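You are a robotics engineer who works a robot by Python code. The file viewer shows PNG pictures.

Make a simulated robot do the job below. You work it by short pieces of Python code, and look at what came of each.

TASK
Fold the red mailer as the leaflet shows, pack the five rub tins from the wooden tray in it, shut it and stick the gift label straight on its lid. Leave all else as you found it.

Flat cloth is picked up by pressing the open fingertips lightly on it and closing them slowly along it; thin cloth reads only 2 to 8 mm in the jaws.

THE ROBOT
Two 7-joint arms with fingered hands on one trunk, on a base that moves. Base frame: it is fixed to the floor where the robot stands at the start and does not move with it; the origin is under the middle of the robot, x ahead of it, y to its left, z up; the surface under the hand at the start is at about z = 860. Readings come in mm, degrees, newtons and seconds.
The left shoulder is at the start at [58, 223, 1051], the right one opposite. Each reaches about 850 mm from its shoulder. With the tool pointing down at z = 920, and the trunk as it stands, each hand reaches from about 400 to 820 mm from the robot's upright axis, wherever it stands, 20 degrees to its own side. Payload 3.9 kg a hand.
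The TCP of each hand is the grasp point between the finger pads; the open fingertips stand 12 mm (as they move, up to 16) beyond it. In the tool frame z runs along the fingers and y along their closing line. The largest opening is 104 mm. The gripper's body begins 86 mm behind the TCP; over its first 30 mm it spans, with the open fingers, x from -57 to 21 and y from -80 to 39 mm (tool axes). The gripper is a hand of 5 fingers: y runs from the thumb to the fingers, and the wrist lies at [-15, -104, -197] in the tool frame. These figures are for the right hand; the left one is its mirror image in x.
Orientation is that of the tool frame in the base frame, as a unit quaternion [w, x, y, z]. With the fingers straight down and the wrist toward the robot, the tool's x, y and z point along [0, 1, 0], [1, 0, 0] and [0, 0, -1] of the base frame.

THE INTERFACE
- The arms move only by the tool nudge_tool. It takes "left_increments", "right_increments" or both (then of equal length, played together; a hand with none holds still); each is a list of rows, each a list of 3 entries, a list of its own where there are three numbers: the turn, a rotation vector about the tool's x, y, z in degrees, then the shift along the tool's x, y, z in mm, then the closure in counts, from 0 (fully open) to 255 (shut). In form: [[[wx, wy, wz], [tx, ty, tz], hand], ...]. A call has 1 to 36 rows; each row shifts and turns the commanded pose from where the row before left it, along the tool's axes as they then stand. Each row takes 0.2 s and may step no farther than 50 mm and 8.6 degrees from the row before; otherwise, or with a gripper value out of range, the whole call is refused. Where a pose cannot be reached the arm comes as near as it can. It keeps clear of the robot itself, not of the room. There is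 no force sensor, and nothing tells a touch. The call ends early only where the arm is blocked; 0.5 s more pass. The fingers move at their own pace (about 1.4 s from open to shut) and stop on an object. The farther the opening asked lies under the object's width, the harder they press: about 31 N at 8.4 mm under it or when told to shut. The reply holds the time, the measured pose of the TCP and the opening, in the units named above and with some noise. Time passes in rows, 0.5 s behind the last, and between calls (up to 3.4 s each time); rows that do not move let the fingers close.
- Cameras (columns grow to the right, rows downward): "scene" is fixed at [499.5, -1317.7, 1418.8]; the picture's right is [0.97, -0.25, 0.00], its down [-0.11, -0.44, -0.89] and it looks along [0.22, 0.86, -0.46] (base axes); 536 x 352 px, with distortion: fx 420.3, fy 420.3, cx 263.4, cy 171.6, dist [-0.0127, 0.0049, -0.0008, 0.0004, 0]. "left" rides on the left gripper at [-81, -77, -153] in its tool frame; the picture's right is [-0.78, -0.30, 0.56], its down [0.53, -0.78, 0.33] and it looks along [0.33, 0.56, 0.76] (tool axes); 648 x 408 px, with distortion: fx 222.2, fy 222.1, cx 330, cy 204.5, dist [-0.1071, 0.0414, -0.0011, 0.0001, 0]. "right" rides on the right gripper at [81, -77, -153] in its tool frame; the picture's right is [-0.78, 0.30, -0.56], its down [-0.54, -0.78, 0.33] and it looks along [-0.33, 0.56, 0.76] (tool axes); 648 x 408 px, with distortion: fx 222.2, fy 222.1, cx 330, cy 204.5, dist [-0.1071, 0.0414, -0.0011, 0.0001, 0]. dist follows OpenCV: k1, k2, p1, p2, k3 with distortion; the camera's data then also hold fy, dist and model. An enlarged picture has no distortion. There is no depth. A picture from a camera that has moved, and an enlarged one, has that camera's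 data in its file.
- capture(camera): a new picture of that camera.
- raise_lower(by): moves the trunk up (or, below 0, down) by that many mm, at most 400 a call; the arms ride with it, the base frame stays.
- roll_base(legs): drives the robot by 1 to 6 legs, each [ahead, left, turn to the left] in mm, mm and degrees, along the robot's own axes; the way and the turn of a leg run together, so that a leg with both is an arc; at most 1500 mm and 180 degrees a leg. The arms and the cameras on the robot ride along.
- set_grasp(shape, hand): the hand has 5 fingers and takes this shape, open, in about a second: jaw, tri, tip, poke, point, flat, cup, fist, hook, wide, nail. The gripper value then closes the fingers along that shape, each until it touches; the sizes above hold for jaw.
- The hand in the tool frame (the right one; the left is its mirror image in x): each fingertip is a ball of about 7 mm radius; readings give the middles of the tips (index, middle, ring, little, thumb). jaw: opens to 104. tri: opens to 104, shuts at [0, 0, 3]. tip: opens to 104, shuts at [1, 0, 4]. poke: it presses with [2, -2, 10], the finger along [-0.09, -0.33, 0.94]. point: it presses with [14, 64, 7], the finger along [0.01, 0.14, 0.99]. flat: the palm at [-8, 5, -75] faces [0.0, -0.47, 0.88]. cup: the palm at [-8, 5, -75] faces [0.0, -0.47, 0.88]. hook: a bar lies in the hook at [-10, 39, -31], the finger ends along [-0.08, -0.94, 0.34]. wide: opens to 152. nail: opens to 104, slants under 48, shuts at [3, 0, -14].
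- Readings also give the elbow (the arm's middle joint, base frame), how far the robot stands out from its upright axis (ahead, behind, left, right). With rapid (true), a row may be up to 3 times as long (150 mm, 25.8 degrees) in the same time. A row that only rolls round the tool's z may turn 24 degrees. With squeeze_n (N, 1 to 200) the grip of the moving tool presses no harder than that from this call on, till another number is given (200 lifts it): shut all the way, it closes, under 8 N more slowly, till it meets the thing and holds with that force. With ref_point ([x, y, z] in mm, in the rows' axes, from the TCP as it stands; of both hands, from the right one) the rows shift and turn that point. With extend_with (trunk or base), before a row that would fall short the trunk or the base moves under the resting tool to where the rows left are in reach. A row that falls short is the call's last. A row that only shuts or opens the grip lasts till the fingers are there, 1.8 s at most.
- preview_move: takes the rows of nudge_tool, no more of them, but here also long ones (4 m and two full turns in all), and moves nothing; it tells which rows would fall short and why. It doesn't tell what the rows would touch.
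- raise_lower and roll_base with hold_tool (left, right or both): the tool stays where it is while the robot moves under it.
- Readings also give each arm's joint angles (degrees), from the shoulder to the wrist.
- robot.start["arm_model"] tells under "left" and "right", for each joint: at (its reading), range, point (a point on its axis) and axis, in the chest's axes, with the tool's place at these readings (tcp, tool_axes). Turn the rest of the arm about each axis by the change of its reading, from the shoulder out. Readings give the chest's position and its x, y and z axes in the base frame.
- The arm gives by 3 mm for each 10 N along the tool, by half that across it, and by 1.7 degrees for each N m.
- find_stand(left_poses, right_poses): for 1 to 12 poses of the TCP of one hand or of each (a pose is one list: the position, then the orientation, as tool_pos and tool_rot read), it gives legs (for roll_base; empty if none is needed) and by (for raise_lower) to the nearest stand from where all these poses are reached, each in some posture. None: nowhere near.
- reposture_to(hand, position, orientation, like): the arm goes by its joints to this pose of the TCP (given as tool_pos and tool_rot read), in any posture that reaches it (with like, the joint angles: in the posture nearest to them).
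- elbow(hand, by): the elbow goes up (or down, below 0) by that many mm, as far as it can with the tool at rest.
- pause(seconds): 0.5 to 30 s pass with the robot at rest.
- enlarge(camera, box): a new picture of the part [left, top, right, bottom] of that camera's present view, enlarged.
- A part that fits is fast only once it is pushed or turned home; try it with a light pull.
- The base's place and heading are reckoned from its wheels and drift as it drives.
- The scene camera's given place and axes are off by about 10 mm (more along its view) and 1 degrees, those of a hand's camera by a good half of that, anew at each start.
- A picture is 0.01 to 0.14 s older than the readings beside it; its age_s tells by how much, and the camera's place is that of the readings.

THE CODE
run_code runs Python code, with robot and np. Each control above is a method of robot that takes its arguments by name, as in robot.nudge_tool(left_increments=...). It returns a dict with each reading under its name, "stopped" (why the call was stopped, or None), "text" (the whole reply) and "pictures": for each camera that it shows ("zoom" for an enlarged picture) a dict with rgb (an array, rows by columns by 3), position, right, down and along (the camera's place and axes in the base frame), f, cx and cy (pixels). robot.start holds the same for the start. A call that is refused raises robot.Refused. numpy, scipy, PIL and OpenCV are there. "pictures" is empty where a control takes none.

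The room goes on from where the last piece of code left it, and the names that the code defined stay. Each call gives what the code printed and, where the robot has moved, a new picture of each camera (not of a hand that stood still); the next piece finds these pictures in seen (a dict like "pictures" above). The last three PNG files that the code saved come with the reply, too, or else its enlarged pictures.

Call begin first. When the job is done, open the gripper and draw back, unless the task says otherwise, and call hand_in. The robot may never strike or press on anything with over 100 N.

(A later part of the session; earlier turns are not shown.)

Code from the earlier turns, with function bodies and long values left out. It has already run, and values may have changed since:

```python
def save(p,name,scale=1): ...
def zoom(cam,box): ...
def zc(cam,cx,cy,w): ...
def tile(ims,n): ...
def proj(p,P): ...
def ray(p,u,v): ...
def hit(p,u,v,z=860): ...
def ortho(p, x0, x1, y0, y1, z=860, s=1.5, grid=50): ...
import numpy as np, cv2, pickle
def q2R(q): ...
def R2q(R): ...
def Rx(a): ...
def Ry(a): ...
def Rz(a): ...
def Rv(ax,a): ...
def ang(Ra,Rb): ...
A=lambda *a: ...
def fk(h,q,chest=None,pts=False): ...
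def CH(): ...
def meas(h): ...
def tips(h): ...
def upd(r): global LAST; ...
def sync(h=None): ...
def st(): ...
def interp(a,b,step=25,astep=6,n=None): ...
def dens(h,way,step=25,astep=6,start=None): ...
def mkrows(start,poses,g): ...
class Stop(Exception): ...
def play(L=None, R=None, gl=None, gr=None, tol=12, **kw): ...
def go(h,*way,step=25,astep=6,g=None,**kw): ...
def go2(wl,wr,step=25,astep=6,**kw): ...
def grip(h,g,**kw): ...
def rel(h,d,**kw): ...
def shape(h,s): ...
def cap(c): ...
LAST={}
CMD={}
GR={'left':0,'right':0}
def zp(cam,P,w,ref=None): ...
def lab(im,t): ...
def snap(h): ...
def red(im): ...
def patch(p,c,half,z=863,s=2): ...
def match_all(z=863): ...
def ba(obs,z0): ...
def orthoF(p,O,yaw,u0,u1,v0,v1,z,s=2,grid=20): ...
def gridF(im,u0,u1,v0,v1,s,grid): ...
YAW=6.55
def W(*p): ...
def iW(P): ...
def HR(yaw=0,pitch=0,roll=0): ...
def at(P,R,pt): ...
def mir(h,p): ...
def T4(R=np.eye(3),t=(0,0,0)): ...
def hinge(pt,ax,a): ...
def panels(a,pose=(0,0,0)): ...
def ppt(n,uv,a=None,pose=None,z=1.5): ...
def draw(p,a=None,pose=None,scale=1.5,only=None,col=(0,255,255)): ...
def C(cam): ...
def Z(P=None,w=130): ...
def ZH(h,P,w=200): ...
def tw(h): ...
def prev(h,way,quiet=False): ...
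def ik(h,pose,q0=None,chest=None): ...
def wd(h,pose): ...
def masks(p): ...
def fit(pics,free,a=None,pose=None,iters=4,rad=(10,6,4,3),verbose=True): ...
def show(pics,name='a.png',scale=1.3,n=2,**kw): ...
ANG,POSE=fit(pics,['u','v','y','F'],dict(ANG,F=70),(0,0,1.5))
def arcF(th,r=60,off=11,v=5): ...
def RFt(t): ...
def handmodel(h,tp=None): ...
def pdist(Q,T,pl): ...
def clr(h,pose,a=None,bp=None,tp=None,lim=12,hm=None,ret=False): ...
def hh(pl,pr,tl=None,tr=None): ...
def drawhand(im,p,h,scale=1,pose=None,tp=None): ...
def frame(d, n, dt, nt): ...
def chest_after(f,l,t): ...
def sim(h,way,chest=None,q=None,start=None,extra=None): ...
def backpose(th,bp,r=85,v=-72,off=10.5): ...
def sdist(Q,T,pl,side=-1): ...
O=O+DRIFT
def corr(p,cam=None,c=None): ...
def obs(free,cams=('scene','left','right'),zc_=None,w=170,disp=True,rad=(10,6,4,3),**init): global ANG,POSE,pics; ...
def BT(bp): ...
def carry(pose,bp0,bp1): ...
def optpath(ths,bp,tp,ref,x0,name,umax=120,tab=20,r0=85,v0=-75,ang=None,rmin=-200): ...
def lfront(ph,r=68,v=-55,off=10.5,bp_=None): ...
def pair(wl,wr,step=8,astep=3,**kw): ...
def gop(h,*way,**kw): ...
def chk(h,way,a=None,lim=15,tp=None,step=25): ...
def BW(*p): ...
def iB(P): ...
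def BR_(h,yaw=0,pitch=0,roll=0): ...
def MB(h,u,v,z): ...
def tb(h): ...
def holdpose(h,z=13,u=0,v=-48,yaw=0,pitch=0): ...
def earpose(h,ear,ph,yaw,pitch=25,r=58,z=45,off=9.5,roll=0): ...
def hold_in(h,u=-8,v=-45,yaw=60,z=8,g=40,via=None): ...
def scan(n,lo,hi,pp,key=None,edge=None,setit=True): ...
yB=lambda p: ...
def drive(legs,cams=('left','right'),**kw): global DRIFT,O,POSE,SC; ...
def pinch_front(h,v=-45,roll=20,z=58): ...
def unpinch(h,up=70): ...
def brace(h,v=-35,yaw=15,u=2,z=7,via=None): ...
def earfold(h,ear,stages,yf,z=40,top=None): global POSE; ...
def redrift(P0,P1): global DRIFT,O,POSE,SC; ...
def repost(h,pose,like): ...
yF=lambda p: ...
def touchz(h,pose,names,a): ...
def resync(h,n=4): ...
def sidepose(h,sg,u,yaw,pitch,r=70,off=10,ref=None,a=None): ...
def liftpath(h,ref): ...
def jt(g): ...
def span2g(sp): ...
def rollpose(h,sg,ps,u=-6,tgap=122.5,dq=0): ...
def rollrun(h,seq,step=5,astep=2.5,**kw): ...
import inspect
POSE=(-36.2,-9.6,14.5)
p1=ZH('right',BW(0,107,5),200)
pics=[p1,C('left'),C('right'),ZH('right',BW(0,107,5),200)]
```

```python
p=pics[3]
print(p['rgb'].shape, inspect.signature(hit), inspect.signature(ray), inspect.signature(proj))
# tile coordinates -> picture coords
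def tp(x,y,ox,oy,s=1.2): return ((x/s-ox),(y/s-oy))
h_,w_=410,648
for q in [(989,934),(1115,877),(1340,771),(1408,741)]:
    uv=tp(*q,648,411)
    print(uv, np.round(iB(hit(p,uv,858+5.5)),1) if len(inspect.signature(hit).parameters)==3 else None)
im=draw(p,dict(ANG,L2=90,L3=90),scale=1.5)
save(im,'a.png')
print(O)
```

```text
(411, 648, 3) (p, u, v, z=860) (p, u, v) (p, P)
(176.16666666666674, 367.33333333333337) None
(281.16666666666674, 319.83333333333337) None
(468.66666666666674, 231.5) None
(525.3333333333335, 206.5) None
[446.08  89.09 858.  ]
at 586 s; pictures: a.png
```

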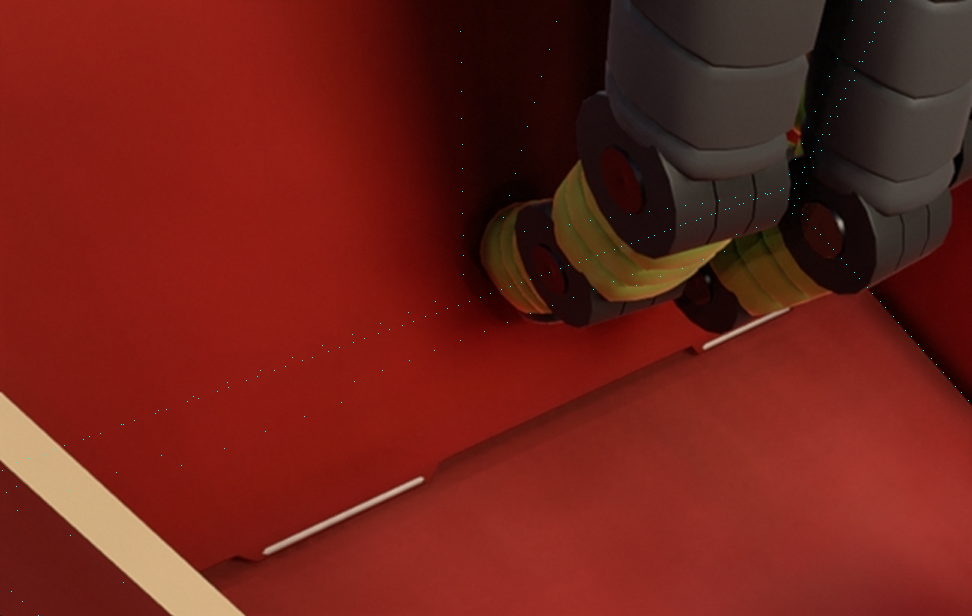

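```python
for q in [(265,552),(422,480),(704,347),(788,311)]:
    print(np.round(iB(hit(p,q[0]/1.5,q[1]/1.5,858+5)),1))
for q in [(203,571),(440,468),(690,349),(870,293)]:
    print('edge',np.round(iB(hit(p,q[0]/1.5,q[1]/1.5,858+8)),1))
print(iB(p['position']))
print(jt(226),jt(255))
print(iB(CMD['left'][0]), CMD['left'][1].T@Rz(YAW+POSE[2]))
```

```text
[-54.   87.7   5. ]
[-30.5  87.4   5. ]
[28.  87.5  5. ]
[50.6 86.9  5. ]
edge [-61.9  87.4   8. ]
edge [-28.4  86.5   8. ]
edge [22.8 86.9  8. ]
edge [69.4 81.6  8. ]
[-100.38   13.31  165.79]
[[  6.    13.06   4.  ]
 [-11.    13.06   4.  ]
 [-27.    13.8    0.  ]
 [-42.    15.27 -11.74]
 [ -0.16 -13.8    3.  ]] [[  6.   7.   4.]
 [-11.   7.   4.]
 [-27.   8.   0.]
 [-42.  10. -12.]
 [  0.  -8.   3.]]
[ -6.   108.56  37.74] [[ 1.   -0.    0.  ]
 [ 0.   -1.   -0.02]
 [-0.    0.02 -1.  ]]
at 586 s; pictures: none, as the robot has not moved
```

```python
rel('left',(0,0,7),step=4); tb('left')
grip('left',240); tb('left'); p1=ZH('right',BW(0,107,5),200)
grip('left',255); tb('left'); p2=ZH('right',BW(0,107,5),200)
save(tile([p1['rgb'],p2['rgb'],C('left')['rgb'],C('right')['rgb']],2),'a.png',1.2); st()
```

```text
left tips B [[-11.0, 91.0, 43.0], [6.0, 91.0, 42.0], [22.0, 92.0, 45.0], [38.0, 92.0, 57.0], [-5.0, 120.0, 43.0]] err [ 0.8 -2.4  0.5] aerr 0.6
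left tips B [[-10.0, 100.0, 42.0], [6.0, 100.0, 41.0], [21.0, 98.0, 45.0], [36.0, 98.0, 56.0], [-6.0, 118.0, 43.0]] err [ 0.5  1.3 -1. ] aerr 0.5
left tips B [[-6.0, 99.0, 44.0], [7.0, 99.0, 43.0], [22.0, 98.0, 46.0], [36.0, 98.0, 57.0], [-4.0, 118.0, 43.0]] err [ 0.7 -0.1  0.9] aerr 0.5
left pos [367.3 174.7 903.6] err [0.68 0.11 0.86] aerr 0.5 w 7.1 jaw q [62, 37, -63, 89, 86, -66, -34]
right pos [427.5  36.6 873.3] err [3.01 1.23 8.3 ] aerr 1.0 w 88.5 jaw q [50, 21, -55, 90, 37, -69, 22]
at 589 s; pictures: scene, left, a.png
```

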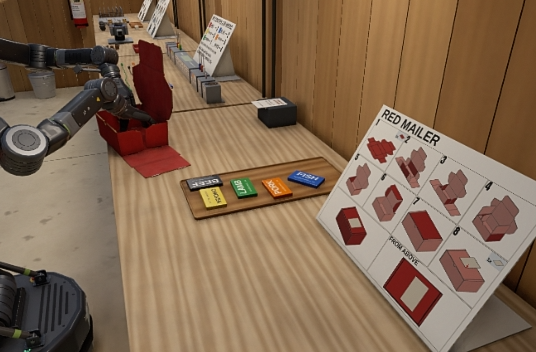

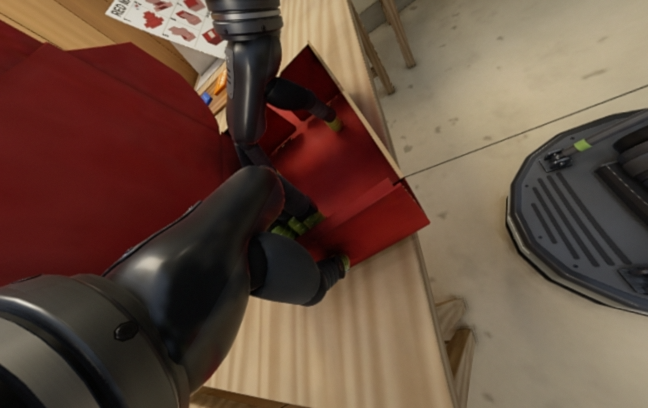

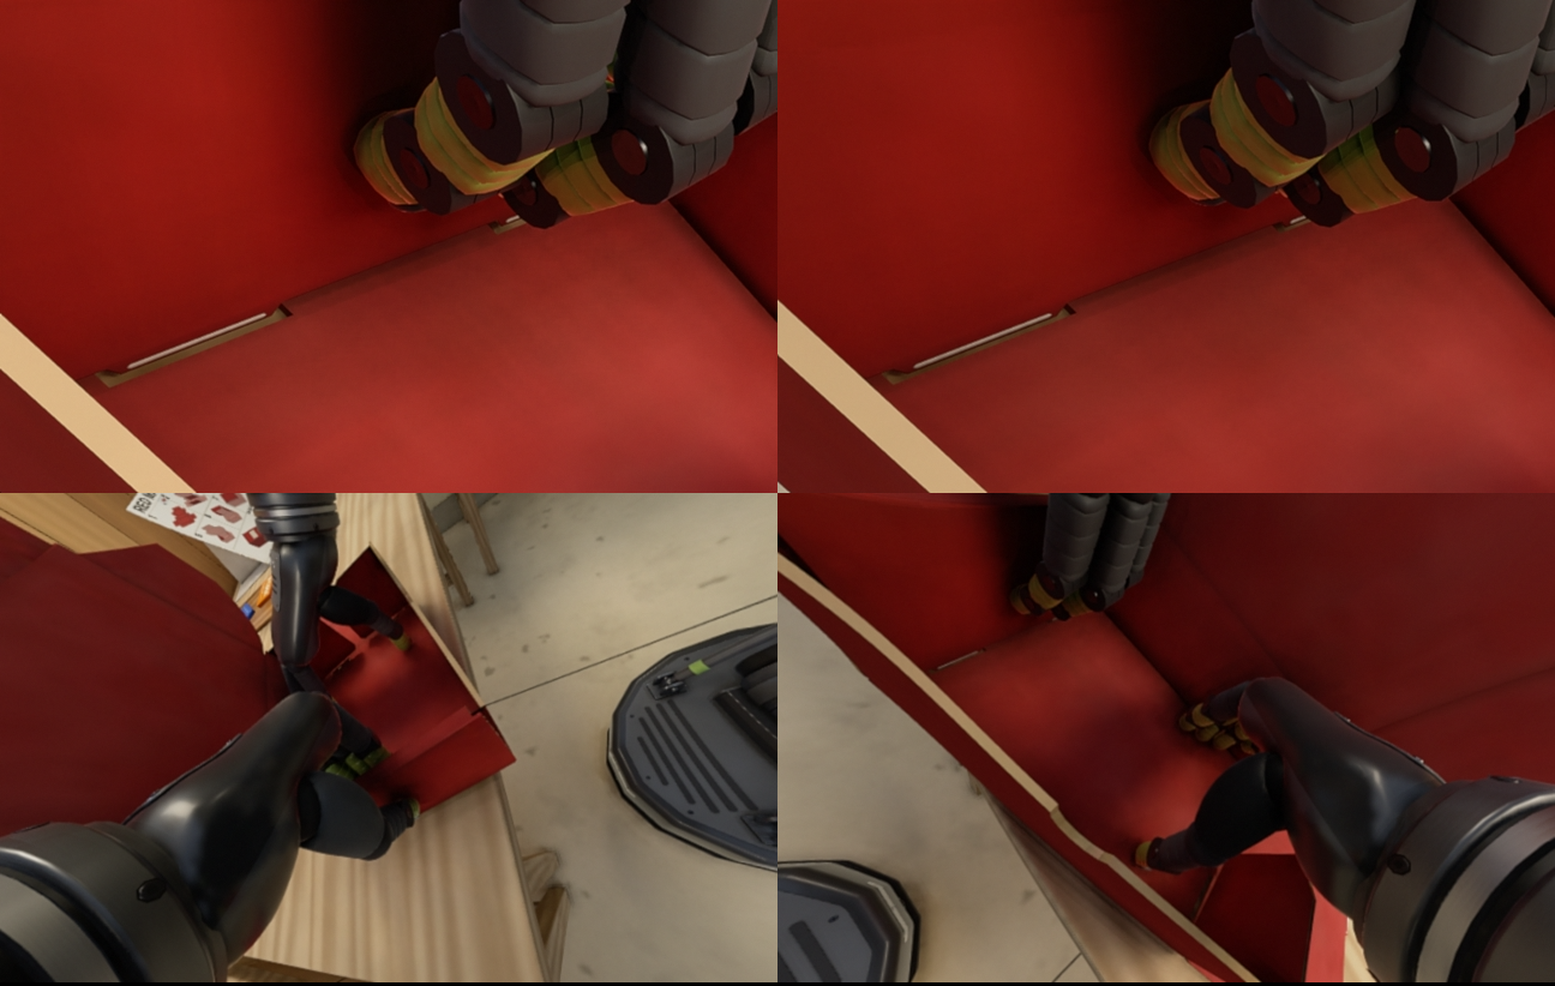

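```python
rel('left',(0,0,-5),step=2.5); tb('left'); p1=ZH('right',BW(-40,107,3),90)
upd(robot.pause(seconds=15))
grip('left',215); tb('left'); p2=ZH('right',BW(-40,107,3),90)
grip('left',170); tb('left'); p3=ZH('right',BW(-40,107,3),90)
save(tile([p1['rgb'],p2['rgb'],p3['rgb'],C('right')['rgb']],2),'a.png',1.2); st()
```

```text
left tips B [[-8.0, 100.0, 42.0], [7.0, 99.0, 42.0], [22.0, 99.0, 46.0], [39.0, 99.0, 57.0], [-4.0, 118.0, 43.0]] err [ 0.8 -0.5  5.5] aerr 0.4
left tips B [[-12.0, 94.0, 38.0], [6.0, 93.0, 37.0], [22.0, 94.0, 43.0], [38.0, 91.0, 54.0], [-5.0, 125.0, 41.0]] err [0.4 0.2 2.1] aerr 0.5
left tips B [[-12.0, 84.0, 37.0], [6.0, 85.0, 38.0], [22.0, 85.0, 41.0], [36.0, 83.0, 54.0], [-6.0, 133.0, 40.0]] err [0.3 0.2 2.3] aerr 0.5
left pos [366.8 174.9 900. ] err [0.18 0.31 2.26] aerr 0.5 w 32.1 jaw q [61, 37, -63, 88, 86, -65, -34]
right pos [427.1  38.3 874.2] err [2.61 2.93 9.2 ] aerr 1.4 w 88.3 jaw q [50, 21, -55, 90, 36, -69, 23]
at 610 s; pictures: scene, left, a.png
```

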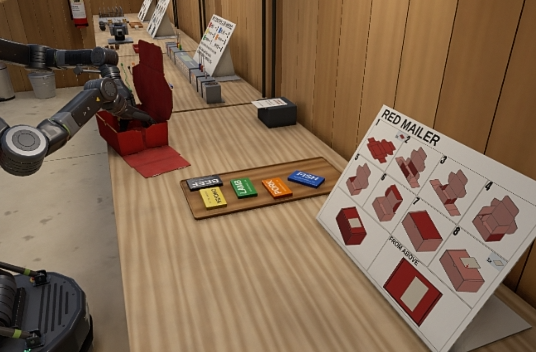

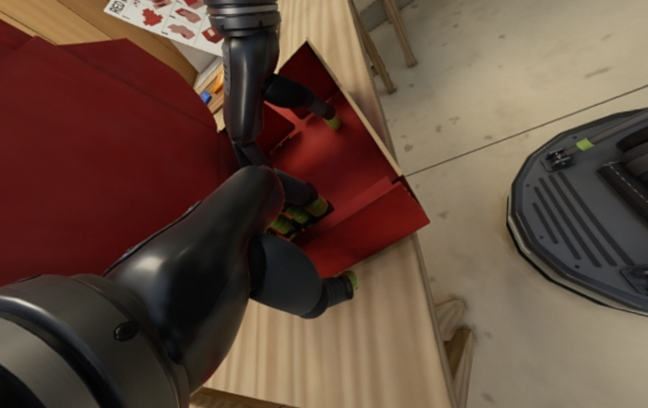

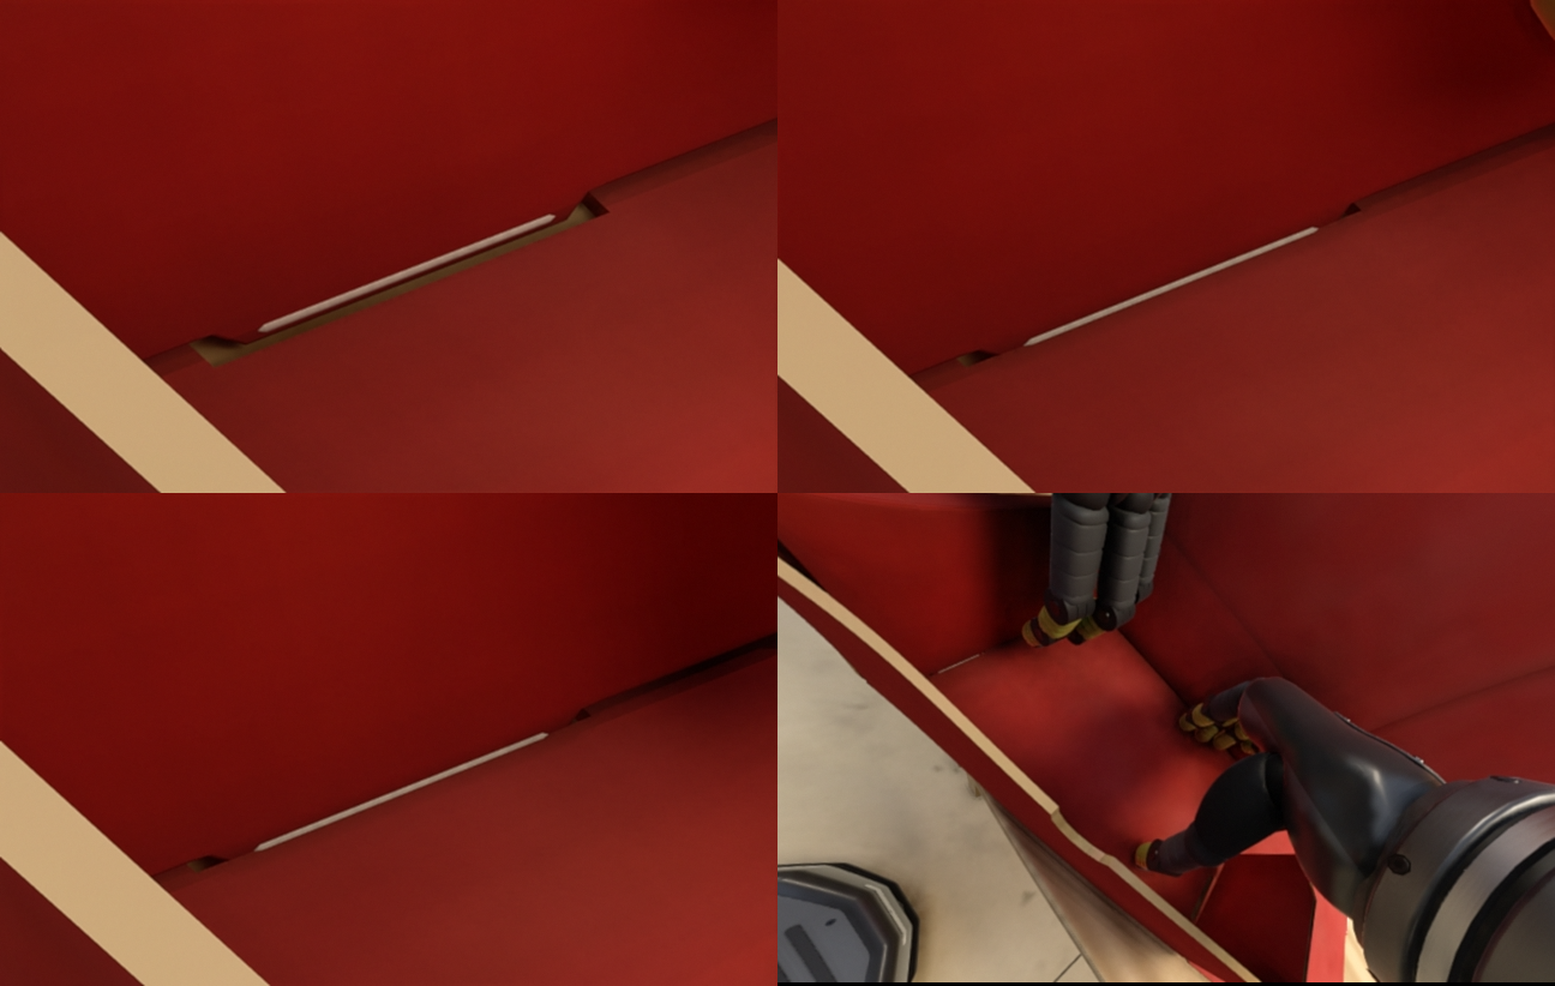

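```python
ANG.update(L=90,L2=90,L3=90)
rel('left',(0,0,85),step=15)
p0=ZH('right',BW(0,107,5),200)
obs(list('uvy')+['lid'],disp=True); POSE=POSE[:3]
save(p0,'b.png',1.2); print(POSE,ANG)
```

```text
fit {'u': '-35.5(0.1)', 'v': '-8.8(0.2)', 'y': '14.5(0.0)', 'lid': '5.2(0.1)'} n 451 med 1.02
(np.float64(-35.53541294622388), np.float64(-8.79690780183219), np.float64(14.507256424624337)) {'F': np.float64(85.0), 'B': np.float64(82.86897379316481), 'FL': 91, 'FR': 93, 'BL': 87, 'BR': 96, 'L': 90, 'L2': 90, 'L3': 90, 'R': 0, 'R2': 0, 'R3': 0, 'lid': np.float64(5.157570805320095), 'DL': 0, 'DR': np.float64(8.1931494922573), 'T': 0}
at 614 s; pictures: scene, left, a.png, b.png
```

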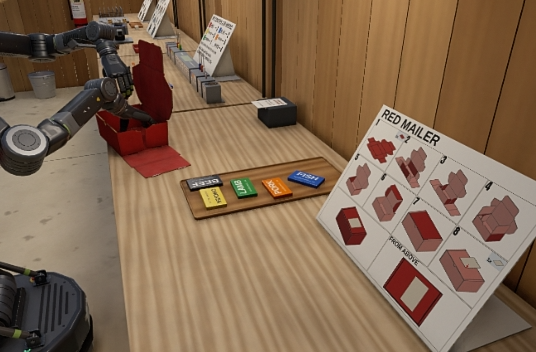

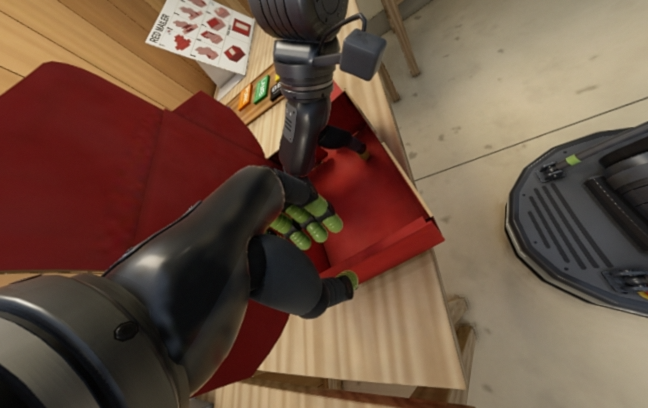

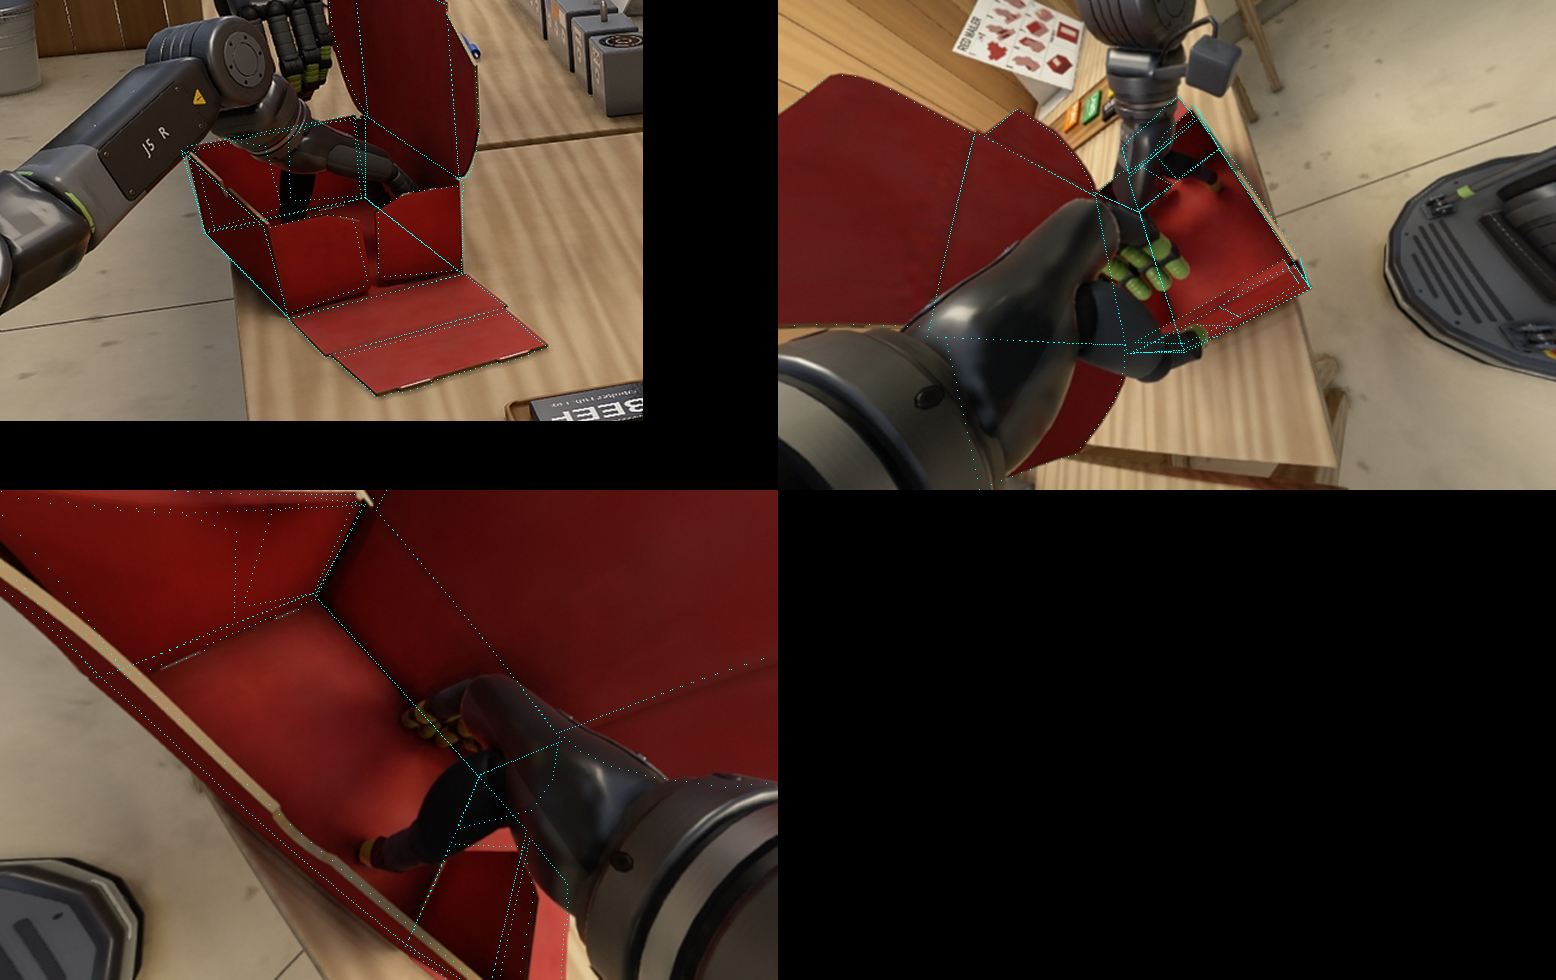

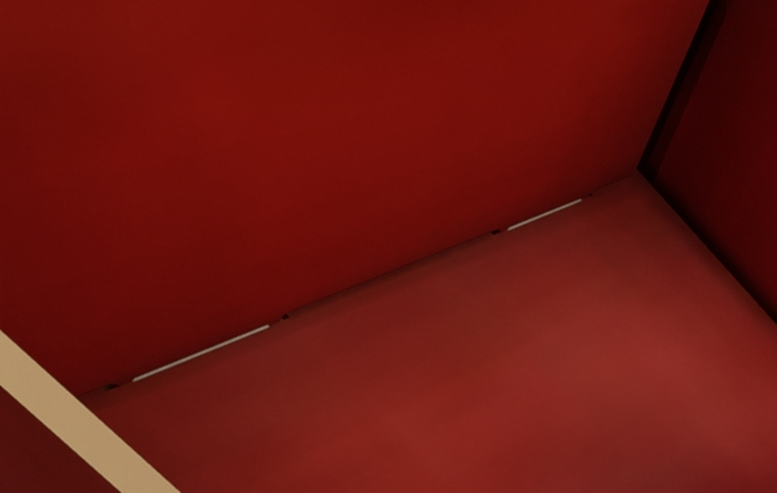

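```python
hp=lambda uu,zz: holdpose('right',zz,uu,-42,15)
go('right',hp(-2,24),step=6)
grip('right',70)
way=[hp(-6,70),hp(-14,125),(BW(-50,-150,170),BR_('right',30,10))]
chk('right',way,lim=12)
gop('right',*way,step=22)
ANG.update(B=87,lid=1,F=88)
obs(list('uvy')+['B','lid','F','DR','DL','T'],disp=True); POSE=POSE[:3]; st()
```

```text
right min clearances {}
fit {'u': '-36.2(0.1)', 'v': '-10.5(0.1)', 'y': '14.6(0.0)', 'B': '84.8(0.3)', 'lid': '1.9(0.4)', 'F': '88.1(0.1)', 'DR': '7.9(0.3)', 'DL': '-3.7(1.0)', 'T': '1.5(0.7)'} n 785 med 0.82
left pos [368.3 173.6 984.5] err [ 1.68 -0.99  1.76] aerr 0.4 w 32.1 jaw q [70, 38, -61, 92, 90, -73, -28]
right pos [ 418.8  -82.2 1028.3] err [-0.22 -0.55  0.3 ] aerr 0.6 w 75.1 jaw q [54, 42, -37, 105, 67, -73, 0]
at 622 s; pictures: scene, right, a.png
```

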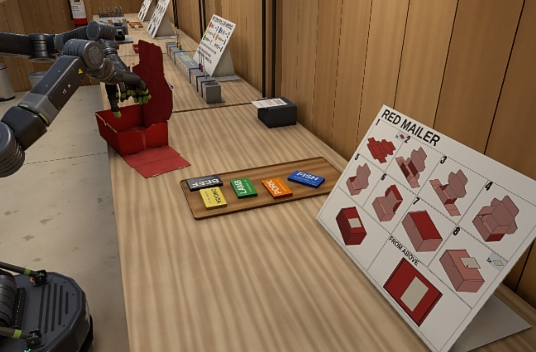

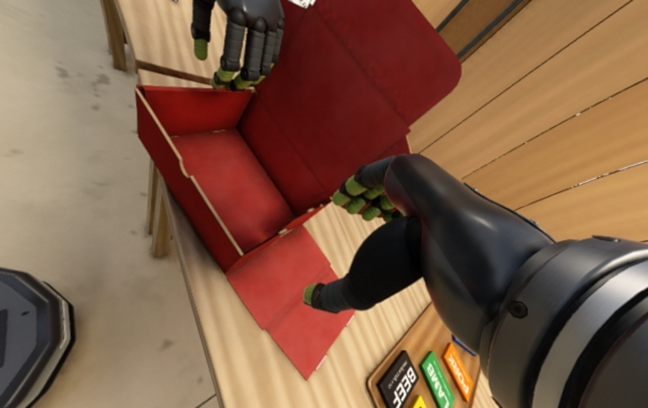

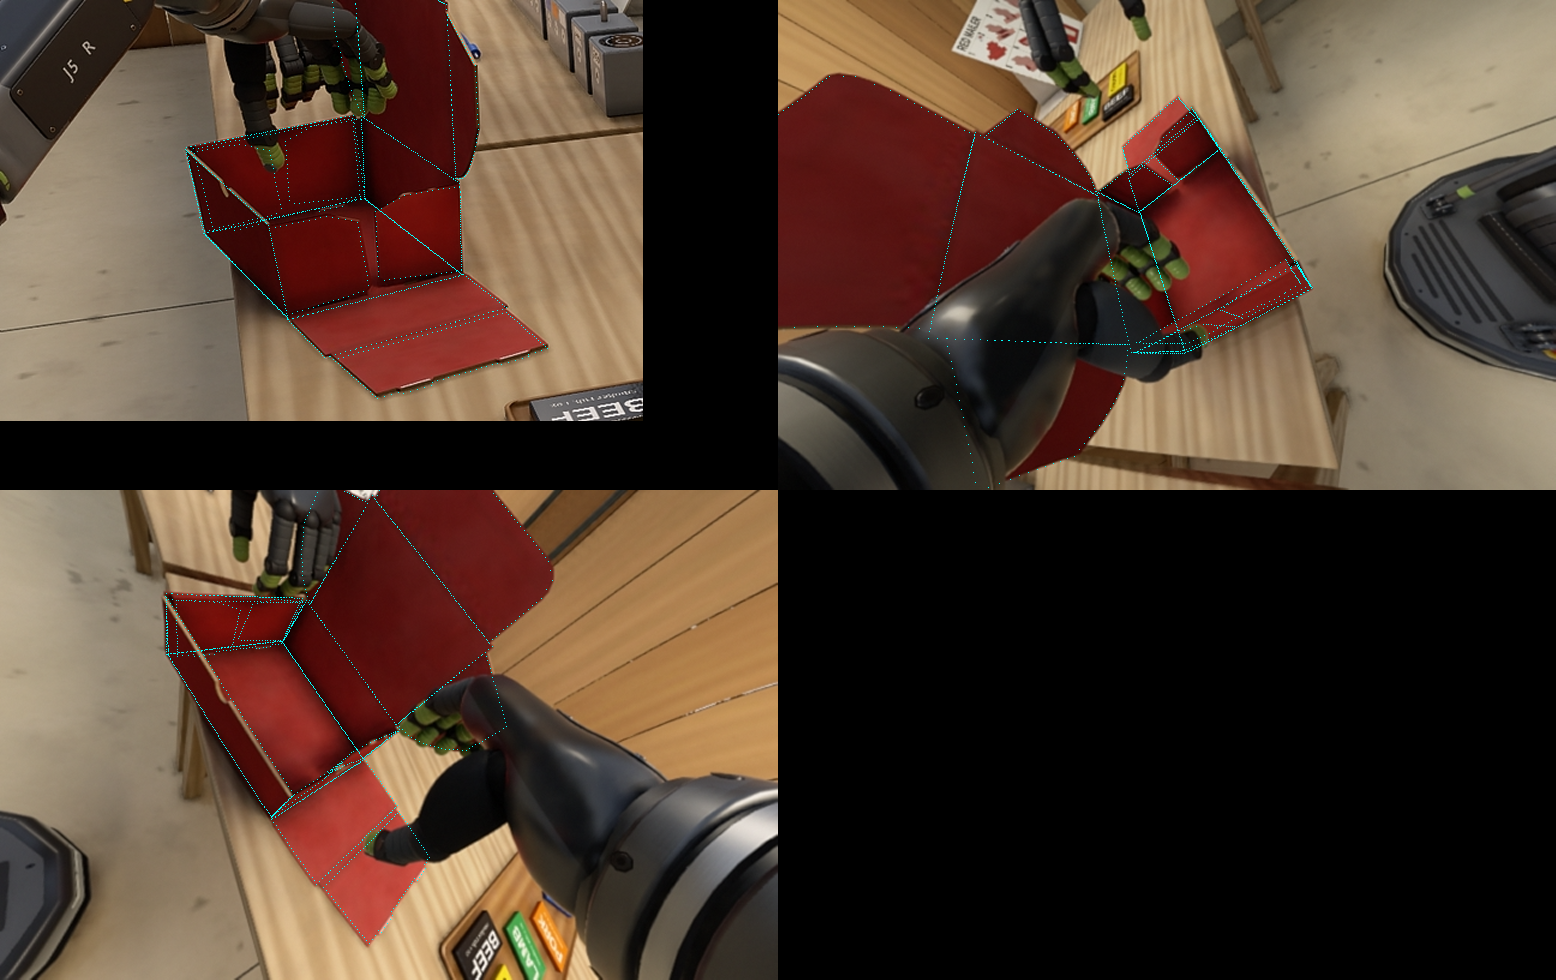

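```python
P=ppt('F',(-77-58,45)); R=BR_('left',0,90-ANG['F'],20)
way=[(BW(-35,100,150),BR_('left',65,3,5)),(P+A(0,0,80),R)]
chk('left',way,lim=15)
gop('left',*way,step=22); st()
pinch_front('left'); tb('left'); st()
obs(list('uvy'),disp=True); POSE=POSE[:3]
```

```text
left min clearances {}
left pos [322.5  89.3 999. ] err [0.96 1.27 1.53] aerr 0.3 w 32.1 jaw q [61, 28, -64, 124, 31, -100, 96]
right pos [ 418.4  -82.1 1028.6] err [-0.62 -0.45  0.6 ] aerr 0.6 w 75.1 jaw q [54, 42, -37, 106, 67, -73, 0]
left min clearances {'L2': (-5, 'little1', 3), 'L3': (-5, 'little1', 3), 'FL': (2, 'little1', 3), 'L': (2, 'little1', 3)}
left tips B [[-73.0, 40.0, 62.0], [-74.0, 54.0, 57.0], [-75.0, 71.0, 54.0], [-75.0, 90.0, 59.0], [-87.0, 44.0, 61.0]] err [0.4 1.2 2.5] aerr 0.3
left pos [321.5  89.3 920. ] err [-0.04  1.27  2.53] aerr 0.3 w 1.4 jaw q [53, 30, -70, 121, 20, -90, 97]
right pos [ 418.4  -82.1 1028.7] err [-0.62 -0.45  0.7 ] aerr 0.6 w 75.1 jaw q [54, 42, -37, 105, 67, -73, 0]
fit {'u': '-36.7(0.2)', 'v': '7.8(0.2)', 'y': '18.7(0.1)'} n 530 med 1.29
at 631 s; pictures: scene, left, a.png
```

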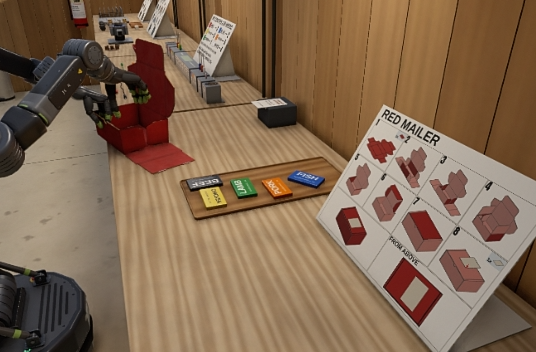

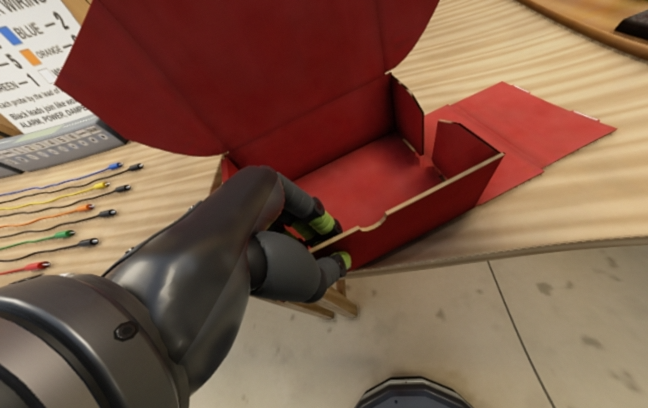

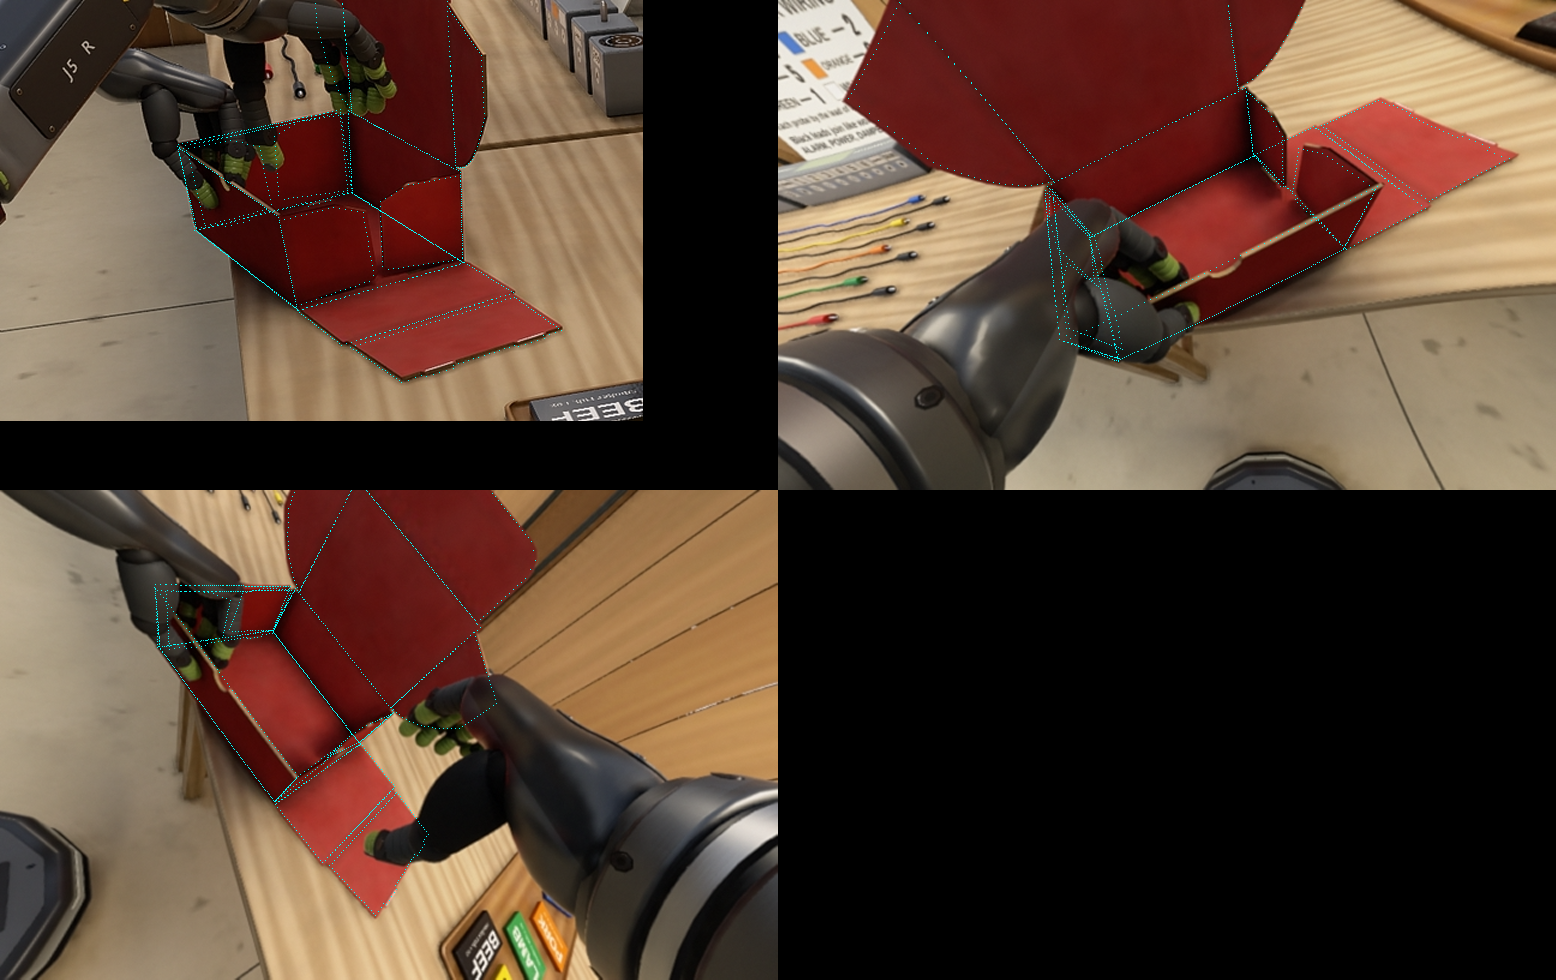

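```python
gop('right',(W(-125,-290,170),HR(30,15,0)),step=25); st()
bp0=tuple(POSE); tgt=(-37,-22,-15.5); c0=CMD['left']
way=[carry(c0,bp0,tuple(np.array(bp0)+(np.array(tgt)-np.array(bp0))*k/6)) for k in range(1,7)]
gop('left',*way,step=8,astep=2.5); st()
POSE=tgt
obs(list('uvy'),disp=True); POSE=POSE[:3]
```

```text
left pos [322.2  88.  920.9] err [ 0.66 -0.03  3.43] aerr 0.3 w 0.0 jaw q [53, 30, -70, 121, 20, -90, 97]
right pos [ 356.5 -212.5 1028.1] err [1.52 0.77 0.1 ] aerr 0.2 w 75.1 jaw q [26, 72, -17, 124, 72, -54, 11]
left pos [337.  109.4 919.6] err [-0.13  1.16  2.13] aerr 0.3 w 0.6 jaw q [60, 42, -71, 112, 49, -56, 57]
right pos [ 356.6 -212.1 1028. ] err [1.62 1.17 0.  ] aerr 0.2 w 75.1 jaw q [26, 72, -17, 124, 72, -54, 11]
fit {'u': '-36.7(0.1)', 'v': '-15.6(0.2)', 'y': '-12.7(0.0)'} n 704 med 1.16
at 638 s; pictures: scene, right, left, a.png
```

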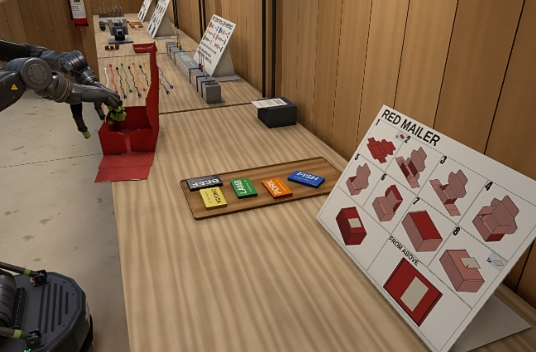

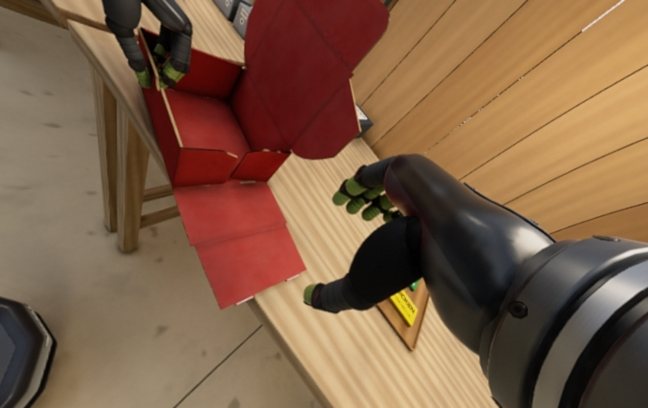

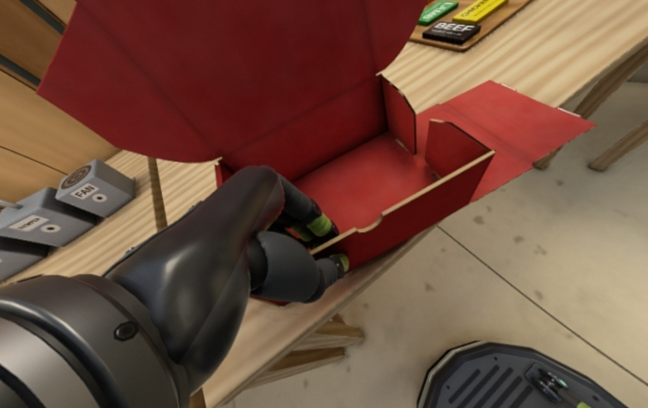

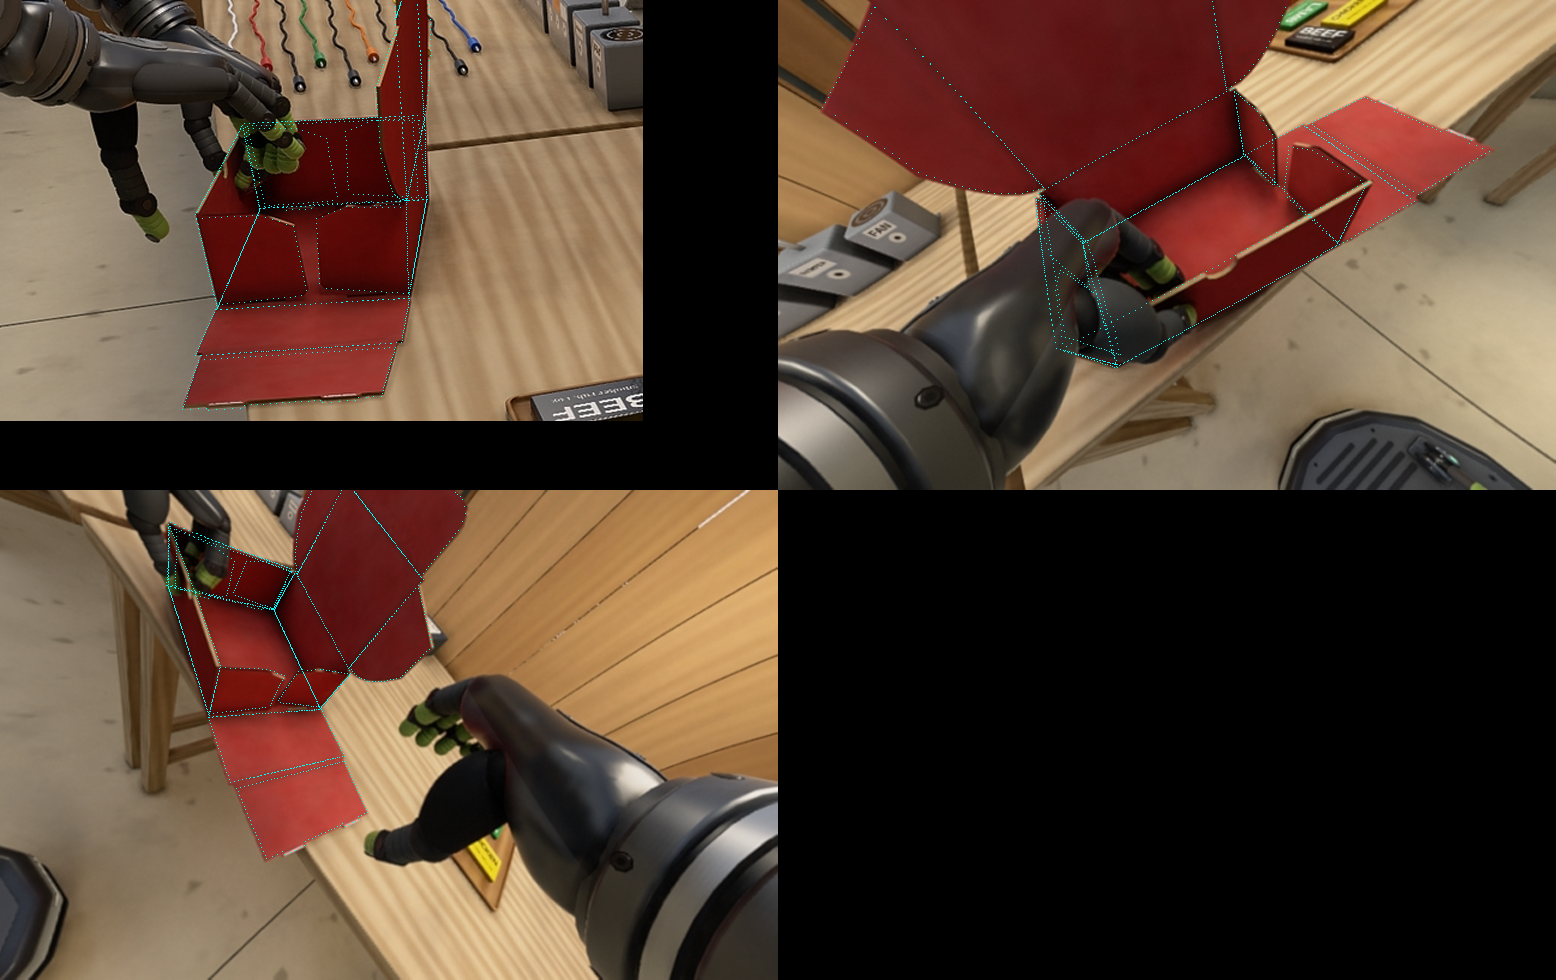

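```python
bp0=tuple(POSE); tgt=(-37,-20,-16); c0=CMD['left']
go('left',carry(c0,bp0,tgt),step=5,astep=1.5); POSE=tgt
grip('left',150,squeeze_n=200); rel('left',(0,0,70),step=15)
obs(list('uvy'),disp=False); POSE=POSE[:3]
hp=lambda uu,zz: holdpose('left',zz,uu,-36,15)
for v in (-42,-36,-30):
    chk('left',[holdpose('left',z,u,v,15) for u,z in((-12,125),(-6,70),(-2,24),(-2,13))],lim=14,tp=jt(22))
show(pics,scale=1.2)
```

```text
fit {'u': '-35.0(0.1)', 'v': '-17.8(0.1)', 'y': '-13.5(0.0)'} n 715 med 0.96
left min clearances {'F': (5, 'thumb2', 6), 'B': (4, 'middle2', 8), 'lid': (13, 'middle1', 6), 'floor': (-2, 'middle3', 8), 'L2': (9, 'palm', 8), 'L3': (9, 'palm', 8), 'table': (1, 'middle3', 8)}
left min clearances {'F': (5, 'thumb2', 6), 'B': (4, 'middle2', 8), 'lid': (13, 'middle1', 6), 'floor': (-2, 'middle3', 8), 'table': (1, 'middle3', 8)}
left min clearances {'F': (5, 'thumb2', 6), 'B': (4, 'middle2', 8), 'lid': (13, 'middle1', 6), 'floor': (-2, 'middle3', 8), 'table': (1, 'middle3', 8)}
at 642 s; pictures: scene, left, a.png
```

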